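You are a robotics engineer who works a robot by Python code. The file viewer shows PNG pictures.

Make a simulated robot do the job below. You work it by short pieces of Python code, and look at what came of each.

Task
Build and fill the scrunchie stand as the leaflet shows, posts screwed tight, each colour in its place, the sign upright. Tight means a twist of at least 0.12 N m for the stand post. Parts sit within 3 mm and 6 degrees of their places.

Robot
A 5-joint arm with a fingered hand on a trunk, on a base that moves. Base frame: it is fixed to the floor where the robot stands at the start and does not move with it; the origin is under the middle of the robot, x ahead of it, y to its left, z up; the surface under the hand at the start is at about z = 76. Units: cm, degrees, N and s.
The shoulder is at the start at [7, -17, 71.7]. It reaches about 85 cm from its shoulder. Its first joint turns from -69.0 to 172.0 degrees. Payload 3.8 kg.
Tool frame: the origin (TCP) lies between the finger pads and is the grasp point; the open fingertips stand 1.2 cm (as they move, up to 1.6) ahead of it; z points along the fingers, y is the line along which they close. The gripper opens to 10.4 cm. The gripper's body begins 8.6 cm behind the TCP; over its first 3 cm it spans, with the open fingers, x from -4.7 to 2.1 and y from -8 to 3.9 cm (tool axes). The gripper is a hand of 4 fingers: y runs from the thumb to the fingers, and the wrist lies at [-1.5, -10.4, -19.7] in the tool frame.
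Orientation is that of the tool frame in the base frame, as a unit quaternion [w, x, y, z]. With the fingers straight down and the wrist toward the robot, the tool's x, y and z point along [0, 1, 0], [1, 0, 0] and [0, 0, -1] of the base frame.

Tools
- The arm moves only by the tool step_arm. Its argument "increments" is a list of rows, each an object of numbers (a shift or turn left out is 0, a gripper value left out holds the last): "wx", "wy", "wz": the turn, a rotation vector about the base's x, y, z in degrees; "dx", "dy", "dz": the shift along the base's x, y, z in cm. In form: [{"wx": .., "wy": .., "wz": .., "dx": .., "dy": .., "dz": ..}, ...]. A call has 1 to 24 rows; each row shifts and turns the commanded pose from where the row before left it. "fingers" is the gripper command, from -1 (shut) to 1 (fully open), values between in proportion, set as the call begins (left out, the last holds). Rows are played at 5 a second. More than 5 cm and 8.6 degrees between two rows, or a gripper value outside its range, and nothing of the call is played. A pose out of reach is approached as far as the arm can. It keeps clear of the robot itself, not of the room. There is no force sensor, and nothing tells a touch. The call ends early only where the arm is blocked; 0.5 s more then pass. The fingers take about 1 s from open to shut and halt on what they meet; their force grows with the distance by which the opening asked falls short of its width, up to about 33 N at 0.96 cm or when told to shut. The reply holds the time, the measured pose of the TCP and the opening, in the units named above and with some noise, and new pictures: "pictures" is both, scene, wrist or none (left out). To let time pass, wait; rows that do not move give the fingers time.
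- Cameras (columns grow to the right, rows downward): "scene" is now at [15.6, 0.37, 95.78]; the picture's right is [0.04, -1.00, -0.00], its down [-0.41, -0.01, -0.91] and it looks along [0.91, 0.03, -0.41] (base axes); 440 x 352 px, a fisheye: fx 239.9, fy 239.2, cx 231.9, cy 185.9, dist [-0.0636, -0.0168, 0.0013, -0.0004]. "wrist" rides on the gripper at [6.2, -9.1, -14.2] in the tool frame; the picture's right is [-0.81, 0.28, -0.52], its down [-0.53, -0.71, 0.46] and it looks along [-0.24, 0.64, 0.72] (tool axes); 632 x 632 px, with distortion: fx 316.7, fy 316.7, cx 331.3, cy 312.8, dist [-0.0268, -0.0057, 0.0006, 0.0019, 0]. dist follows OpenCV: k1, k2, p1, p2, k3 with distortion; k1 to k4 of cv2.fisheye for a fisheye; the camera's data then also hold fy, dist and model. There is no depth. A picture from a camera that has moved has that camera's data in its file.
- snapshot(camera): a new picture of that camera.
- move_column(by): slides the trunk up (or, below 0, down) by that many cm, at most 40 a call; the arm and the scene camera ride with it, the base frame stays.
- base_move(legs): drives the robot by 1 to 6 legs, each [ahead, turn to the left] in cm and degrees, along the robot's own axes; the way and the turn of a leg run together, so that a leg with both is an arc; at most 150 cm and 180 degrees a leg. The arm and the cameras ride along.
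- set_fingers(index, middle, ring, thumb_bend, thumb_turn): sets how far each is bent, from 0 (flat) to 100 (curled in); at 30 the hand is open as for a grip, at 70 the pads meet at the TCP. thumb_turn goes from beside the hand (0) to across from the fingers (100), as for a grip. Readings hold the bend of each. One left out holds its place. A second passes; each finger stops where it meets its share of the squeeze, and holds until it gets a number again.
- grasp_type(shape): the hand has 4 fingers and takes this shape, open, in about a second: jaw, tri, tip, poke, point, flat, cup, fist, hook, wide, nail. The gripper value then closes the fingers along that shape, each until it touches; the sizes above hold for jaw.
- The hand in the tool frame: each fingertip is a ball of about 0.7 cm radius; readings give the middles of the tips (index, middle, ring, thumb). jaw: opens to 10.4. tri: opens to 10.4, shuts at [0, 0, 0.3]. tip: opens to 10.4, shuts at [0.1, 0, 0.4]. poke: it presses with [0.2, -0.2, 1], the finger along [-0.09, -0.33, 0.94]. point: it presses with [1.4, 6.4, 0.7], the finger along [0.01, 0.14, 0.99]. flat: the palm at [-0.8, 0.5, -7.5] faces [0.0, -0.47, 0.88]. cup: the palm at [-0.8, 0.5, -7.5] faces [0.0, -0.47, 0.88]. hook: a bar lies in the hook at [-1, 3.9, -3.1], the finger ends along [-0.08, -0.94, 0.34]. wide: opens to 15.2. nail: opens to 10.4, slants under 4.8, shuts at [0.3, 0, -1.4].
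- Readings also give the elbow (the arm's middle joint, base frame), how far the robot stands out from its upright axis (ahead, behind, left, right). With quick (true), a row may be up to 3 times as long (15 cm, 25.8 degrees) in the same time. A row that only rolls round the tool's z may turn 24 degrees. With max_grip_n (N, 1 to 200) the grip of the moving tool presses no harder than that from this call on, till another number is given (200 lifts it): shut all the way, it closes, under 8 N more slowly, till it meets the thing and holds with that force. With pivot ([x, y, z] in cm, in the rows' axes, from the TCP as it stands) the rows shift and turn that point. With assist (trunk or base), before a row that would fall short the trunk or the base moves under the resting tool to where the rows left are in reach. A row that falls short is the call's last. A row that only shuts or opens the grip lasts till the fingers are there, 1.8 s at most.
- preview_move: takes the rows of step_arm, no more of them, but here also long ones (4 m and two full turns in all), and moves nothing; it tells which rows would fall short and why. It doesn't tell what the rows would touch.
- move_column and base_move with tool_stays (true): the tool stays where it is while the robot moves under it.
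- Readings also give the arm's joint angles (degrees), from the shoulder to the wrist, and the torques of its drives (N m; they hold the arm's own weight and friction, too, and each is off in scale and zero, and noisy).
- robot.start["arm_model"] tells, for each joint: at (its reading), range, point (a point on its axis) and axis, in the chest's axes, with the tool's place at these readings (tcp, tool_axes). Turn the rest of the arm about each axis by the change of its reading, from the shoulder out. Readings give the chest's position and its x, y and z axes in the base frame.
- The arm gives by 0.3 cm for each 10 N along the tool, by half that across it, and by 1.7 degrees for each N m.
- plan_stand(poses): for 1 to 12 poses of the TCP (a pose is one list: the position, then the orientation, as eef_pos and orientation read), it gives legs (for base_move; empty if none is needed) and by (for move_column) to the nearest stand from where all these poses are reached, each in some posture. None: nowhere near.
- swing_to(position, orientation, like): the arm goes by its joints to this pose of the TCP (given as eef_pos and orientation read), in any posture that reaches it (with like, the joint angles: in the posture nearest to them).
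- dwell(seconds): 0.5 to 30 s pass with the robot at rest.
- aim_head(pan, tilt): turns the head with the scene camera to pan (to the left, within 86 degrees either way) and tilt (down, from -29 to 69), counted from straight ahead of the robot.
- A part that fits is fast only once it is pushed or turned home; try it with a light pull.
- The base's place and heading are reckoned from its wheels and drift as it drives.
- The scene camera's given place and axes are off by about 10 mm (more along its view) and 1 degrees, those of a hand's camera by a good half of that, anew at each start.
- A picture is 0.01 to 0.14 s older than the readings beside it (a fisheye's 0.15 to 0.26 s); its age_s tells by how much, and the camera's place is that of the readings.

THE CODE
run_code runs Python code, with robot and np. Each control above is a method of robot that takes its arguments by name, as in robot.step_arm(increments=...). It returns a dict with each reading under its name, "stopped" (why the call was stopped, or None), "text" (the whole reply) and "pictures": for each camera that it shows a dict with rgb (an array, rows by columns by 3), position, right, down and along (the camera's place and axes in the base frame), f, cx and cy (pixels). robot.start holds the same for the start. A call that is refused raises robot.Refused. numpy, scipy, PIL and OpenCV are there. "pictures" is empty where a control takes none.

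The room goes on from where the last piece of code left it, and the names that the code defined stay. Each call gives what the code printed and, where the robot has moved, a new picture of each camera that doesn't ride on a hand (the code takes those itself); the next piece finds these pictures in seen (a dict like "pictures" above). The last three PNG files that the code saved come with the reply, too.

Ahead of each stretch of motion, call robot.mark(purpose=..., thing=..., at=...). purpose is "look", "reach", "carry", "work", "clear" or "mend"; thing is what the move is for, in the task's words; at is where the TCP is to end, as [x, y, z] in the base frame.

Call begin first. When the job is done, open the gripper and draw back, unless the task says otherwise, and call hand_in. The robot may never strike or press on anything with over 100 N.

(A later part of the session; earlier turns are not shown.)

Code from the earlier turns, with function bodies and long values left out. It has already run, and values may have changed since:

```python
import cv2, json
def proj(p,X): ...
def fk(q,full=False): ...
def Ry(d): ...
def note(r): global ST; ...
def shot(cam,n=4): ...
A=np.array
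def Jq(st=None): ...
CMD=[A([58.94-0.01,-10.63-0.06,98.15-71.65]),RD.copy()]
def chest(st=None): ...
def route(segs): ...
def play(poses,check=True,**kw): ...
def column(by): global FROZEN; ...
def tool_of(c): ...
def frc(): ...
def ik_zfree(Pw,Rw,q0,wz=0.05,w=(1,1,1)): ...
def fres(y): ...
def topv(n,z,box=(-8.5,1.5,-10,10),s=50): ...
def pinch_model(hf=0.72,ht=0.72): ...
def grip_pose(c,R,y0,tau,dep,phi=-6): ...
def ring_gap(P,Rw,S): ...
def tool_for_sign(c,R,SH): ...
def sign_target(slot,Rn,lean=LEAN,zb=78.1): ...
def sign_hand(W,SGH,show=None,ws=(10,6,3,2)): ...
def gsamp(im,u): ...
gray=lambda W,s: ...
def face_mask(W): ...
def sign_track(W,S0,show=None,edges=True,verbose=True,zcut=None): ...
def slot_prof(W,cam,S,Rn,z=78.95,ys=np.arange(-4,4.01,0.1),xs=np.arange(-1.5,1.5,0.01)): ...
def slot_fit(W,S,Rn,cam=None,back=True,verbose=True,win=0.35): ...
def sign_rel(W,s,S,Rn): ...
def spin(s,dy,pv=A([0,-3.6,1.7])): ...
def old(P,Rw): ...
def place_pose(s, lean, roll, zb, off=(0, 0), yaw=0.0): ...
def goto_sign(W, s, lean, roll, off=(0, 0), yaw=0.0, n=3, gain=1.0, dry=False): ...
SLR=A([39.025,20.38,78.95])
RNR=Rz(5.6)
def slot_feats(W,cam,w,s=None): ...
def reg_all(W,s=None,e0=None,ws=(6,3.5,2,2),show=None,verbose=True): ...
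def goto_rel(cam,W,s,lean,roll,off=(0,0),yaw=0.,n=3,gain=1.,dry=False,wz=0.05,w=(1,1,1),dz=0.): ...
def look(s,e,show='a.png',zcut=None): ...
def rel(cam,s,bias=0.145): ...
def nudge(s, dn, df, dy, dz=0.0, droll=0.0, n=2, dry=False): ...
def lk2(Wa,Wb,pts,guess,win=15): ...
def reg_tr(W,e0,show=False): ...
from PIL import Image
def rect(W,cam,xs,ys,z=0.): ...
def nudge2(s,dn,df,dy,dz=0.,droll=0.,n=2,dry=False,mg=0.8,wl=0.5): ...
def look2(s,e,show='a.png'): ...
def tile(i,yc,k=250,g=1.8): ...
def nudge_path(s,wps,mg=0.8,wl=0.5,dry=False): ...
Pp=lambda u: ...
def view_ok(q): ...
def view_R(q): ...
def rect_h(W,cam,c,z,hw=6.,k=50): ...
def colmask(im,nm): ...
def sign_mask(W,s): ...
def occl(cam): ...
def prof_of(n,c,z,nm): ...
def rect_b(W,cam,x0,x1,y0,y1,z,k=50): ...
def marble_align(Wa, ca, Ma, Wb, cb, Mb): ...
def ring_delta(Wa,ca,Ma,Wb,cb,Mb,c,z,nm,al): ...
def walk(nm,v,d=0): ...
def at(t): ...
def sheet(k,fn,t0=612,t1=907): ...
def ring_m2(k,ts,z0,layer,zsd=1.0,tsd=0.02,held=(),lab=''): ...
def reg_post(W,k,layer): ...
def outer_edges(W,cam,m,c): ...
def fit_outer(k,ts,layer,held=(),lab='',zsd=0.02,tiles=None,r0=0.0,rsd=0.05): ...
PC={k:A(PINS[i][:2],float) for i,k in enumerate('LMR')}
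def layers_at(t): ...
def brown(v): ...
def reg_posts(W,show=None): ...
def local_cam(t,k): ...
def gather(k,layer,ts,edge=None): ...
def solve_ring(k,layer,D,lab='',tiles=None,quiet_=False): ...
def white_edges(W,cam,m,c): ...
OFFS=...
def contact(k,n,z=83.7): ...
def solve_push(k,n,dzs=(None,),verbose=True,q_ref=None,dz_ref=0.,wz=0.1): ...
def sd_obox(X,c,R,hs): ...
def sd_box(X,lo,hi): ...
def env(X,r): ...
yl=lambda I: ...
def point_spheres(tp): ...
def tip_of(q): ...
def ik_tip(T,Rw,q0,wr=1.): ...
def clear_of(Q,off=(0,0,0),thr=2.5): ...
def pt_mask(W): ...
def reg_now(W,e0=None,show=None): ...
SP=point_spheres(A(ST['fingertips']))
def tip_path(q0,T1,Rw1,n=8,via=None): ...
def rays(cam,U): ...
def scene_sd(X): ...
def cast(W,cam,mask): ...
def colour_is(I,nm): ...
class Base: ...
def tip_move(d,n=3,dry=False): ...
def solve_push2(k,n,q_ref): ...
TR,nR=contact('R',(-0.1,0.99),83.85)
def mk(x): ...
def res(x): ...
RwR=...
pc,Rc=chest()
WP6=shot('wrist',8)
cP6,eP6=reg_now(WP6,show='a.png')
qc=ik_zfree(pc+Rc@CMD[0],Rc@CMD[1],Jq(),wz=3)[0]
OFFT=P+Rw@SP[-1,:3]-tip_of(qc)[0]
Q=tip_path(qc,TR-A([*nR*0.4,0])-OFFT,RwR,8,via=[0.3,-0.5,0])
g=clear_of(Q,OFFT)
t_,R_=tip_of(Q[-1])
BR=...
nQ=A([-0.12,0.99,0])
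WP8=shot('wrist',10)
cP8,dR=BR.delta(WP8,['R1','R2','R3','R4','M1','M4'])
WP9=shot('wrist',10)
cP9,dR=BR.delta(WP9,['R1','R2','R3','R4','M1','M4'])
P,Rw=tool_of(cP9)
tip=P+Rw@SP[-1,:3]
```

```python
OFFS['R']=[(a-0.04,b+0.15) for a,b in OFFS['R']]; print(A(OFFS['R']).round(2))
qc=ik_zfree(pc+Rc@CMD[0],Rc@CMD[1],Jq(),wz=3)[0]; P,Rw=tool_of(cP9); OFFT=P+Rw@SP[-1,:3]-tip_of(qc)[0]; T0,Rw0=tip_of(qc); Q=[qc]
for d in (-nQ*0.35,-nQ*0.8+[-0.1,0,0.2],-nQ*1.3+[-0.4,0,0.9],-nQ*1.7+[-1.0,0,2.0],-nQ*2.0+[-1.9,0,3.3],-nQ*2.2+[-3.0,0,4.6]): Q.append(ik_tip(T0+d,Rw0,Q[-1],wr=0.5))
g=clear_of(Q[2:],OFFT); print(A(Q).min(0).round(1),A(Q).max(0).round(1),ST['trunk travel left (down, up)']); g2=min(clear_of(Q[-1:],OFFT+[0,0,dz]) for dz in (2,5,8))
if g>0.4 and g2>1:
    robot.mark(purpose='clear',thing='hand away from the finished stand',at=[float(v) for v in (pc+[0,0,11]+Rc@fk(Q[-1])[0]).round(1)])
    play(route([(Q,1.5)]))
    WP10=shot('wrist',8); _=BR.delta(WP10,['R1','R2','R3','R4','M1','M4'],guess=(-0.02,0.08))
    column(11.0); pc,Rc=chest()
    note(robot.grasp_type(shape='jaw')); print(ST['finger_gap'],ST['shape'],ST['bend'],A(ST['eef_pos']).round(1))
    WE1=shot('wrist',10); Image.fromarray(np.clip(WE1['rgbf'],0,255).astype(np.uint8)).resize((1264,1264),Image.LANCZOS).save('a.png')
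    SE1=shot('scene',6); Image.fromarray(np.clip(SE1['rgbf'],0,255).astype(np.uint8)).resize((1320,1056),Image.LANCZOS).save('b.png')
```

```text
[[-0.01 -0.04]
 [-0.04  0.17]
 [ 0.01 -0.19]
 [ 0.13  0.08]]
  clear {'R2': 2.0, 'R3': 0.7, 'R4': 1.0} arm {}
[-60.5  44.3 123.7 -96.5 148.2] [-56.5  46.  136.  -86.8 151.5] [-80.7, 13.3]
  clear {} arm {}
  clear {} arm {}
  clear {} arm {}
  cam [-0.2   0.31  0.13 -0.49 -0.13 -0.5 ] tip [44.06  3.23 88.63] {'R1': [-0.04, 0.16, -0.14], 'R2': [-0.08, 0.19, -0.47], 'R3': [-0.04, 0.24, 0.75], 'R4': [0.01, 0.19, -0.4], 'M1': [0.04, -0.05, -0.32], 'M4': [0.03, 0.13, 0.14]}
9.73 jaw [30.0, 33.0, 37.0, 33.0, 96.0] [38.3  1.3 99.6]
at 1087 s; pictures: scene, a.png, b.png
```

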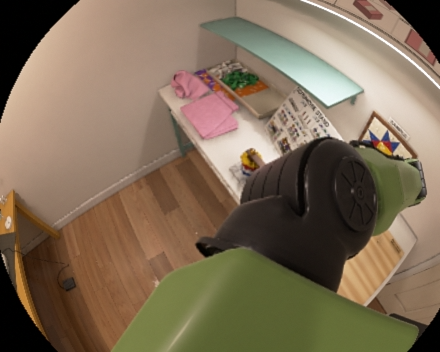

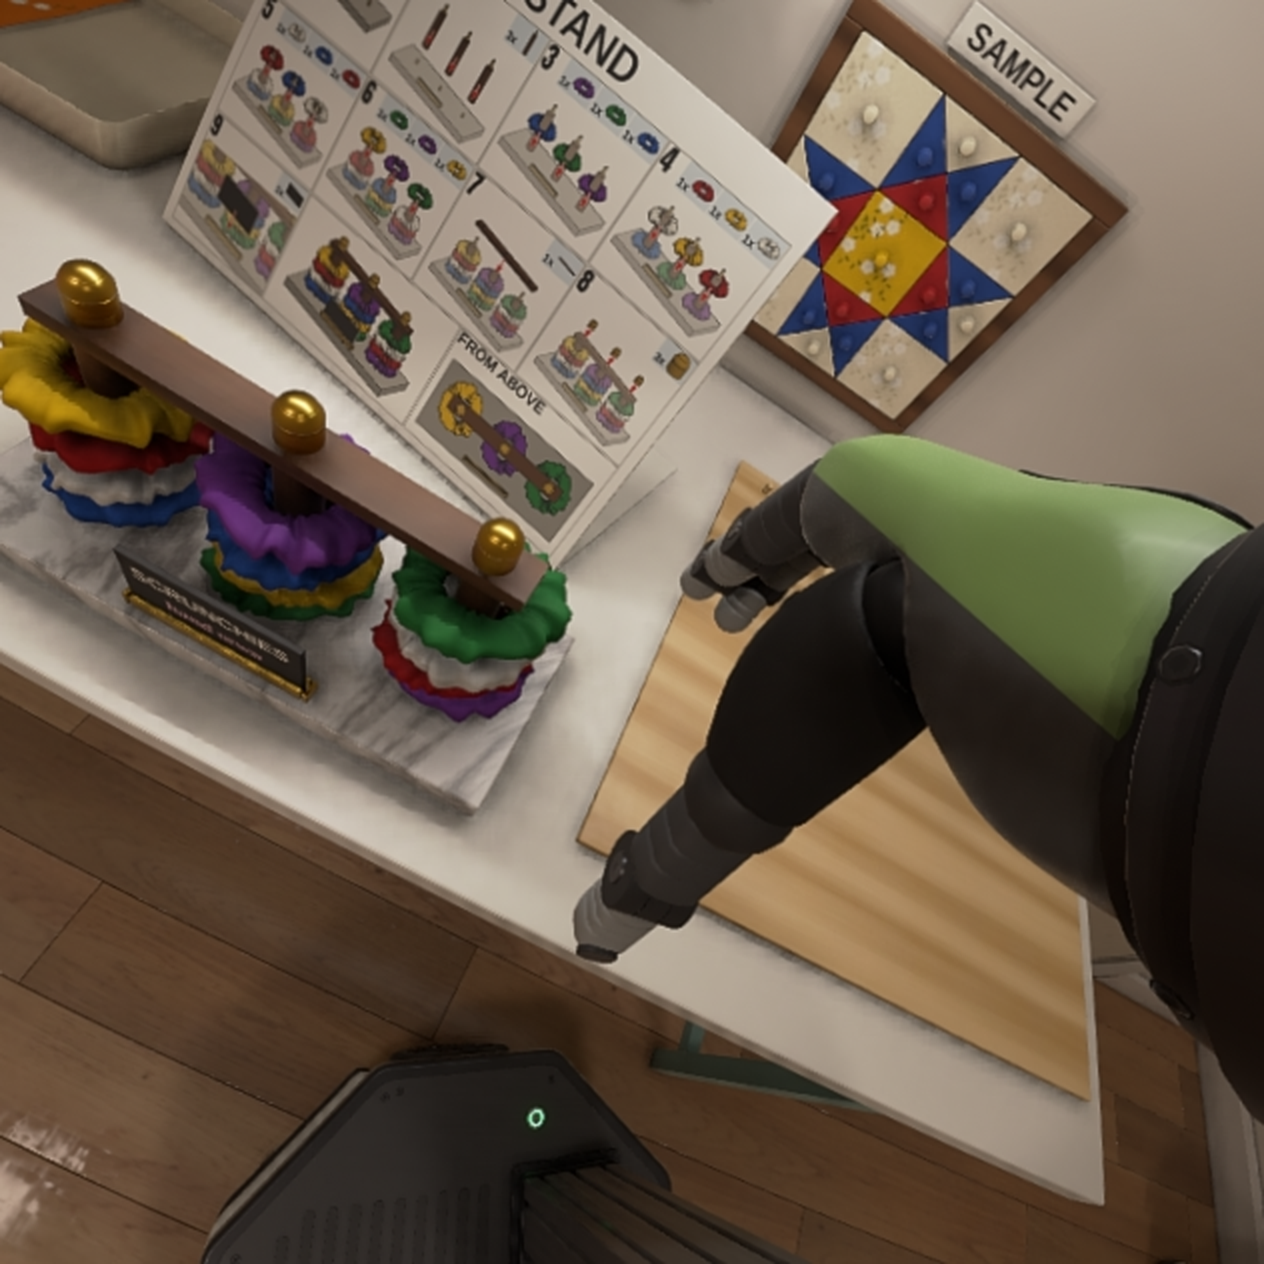

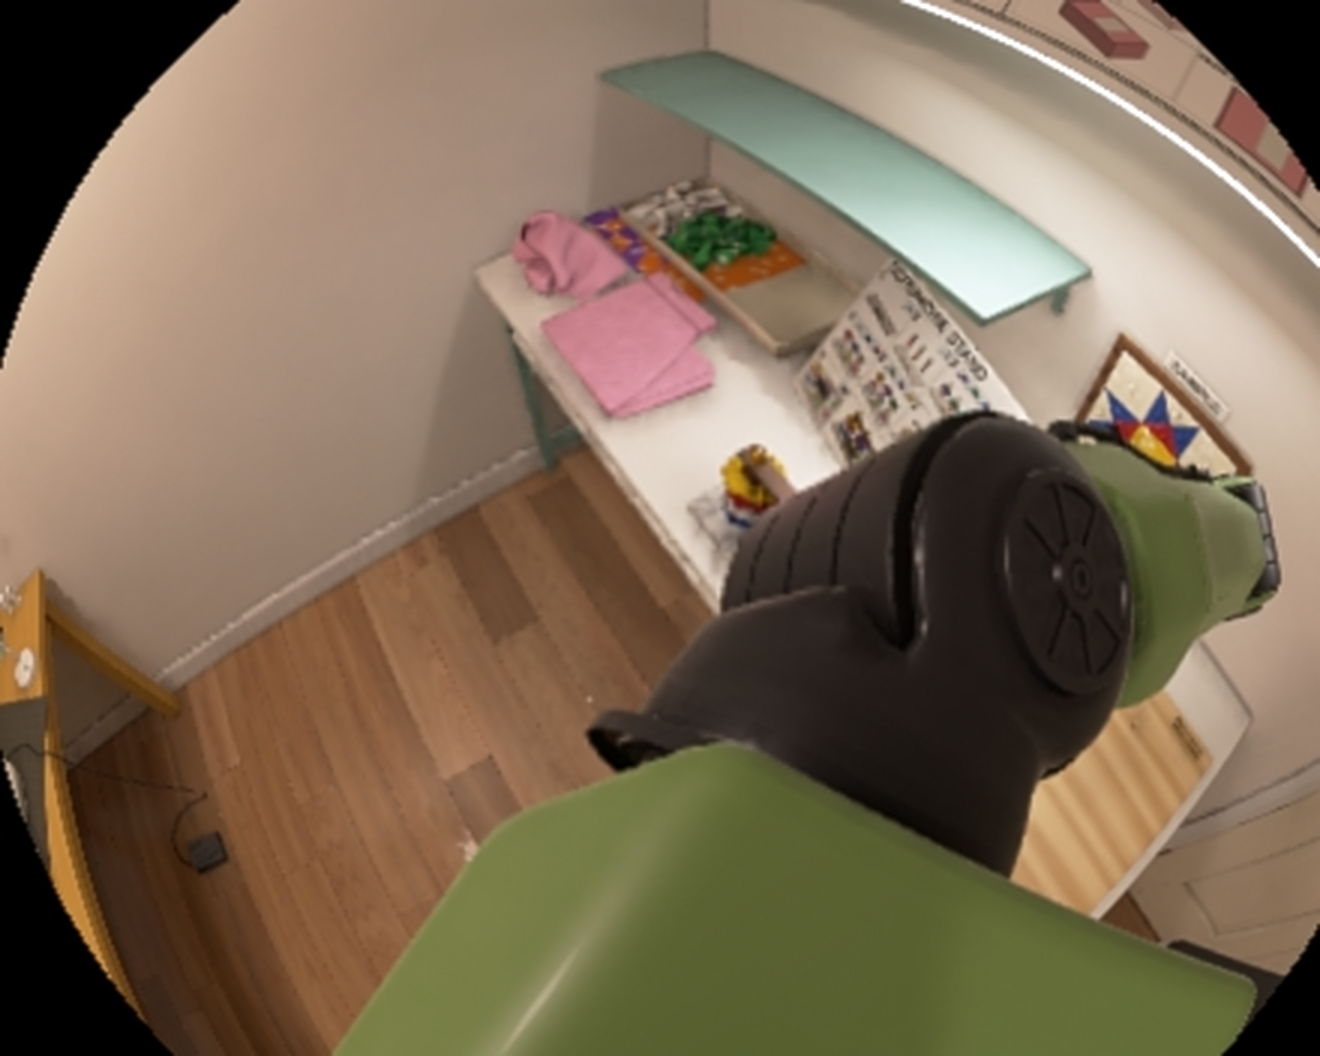

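```python
cE,eE=reg_now(WE1)
tl=[]
for W_,cam,box in ((WE1,cE,(45,262,175,360)),(WP6,cP6,(15,198,185,326))):
    k=780/(box[2]-box[0]); cr=np.array(Image.fromarray(np.clip(255*(np.clip(W_['rgbf'],0,255)/200)**0.7,0,255).astype(np.uint8)[box[1]:box[3],box[0]:box[2]]).resize((780,588),Image.BICUBIC)); ky=588/(box[3]-box[1])
    Pp=lambda u:(int((u[0]-box[0]+.5)*k),int((u[1]-box[1]+.5)*ky))
    for ln,c in ((0,(0,255,0)),(6,(255,0,0)),(-6,(0,128,255))):
        for y in np.linspace(-5.1,5.1,12)+0.08: cv2.circle(cr,Pp(proj(cam,(SLR+RNR@(A([0.05,y,-1.0])+Ry(ln)@A([-0.15,0,5.0])))[None])[0]),2,c,-1)
    for y in np.linspace(-5,5,12): cv2.circle(cr,Pp(proj(cam,(SLR+RNR@A([-0.34,y,0]))[None])[0]),2,(255,0,255),-1)
    tl.append(cr)
Image.fromarray(np.hstack(tl)).save('a.png'); print(frc())
```

```text
reg [-0.09 -0.33  0.1   0.04 -0.05  0.48] [(50, 0.15), (37, 0.14), (9, 0.15), (5, 0.32), (66, 0.18), (51, 0.15), (59, 0.16)] tip [44.09  2.4  99.28] fk tip [44.17  3.29 99.61]
[-0.3  0.3 -0.2]
at 1087 s; pictures: a.png
```

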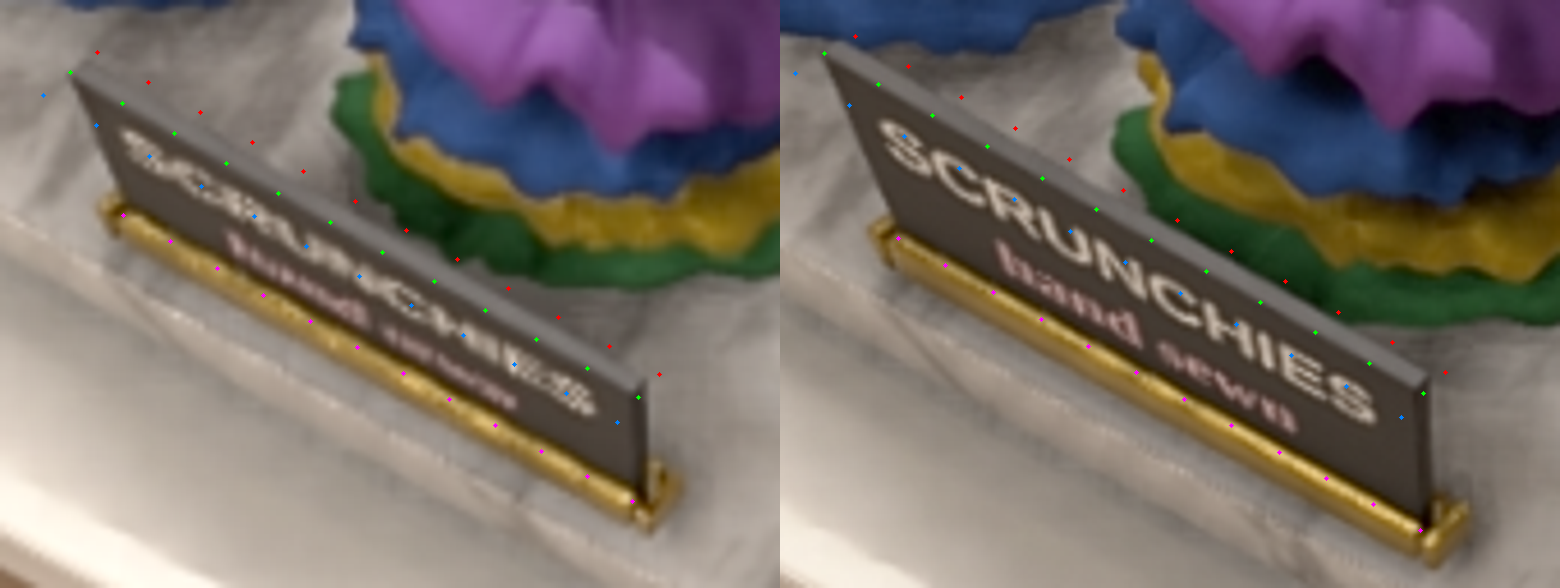

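Request:
hand_in()

```text
Handed in.
```

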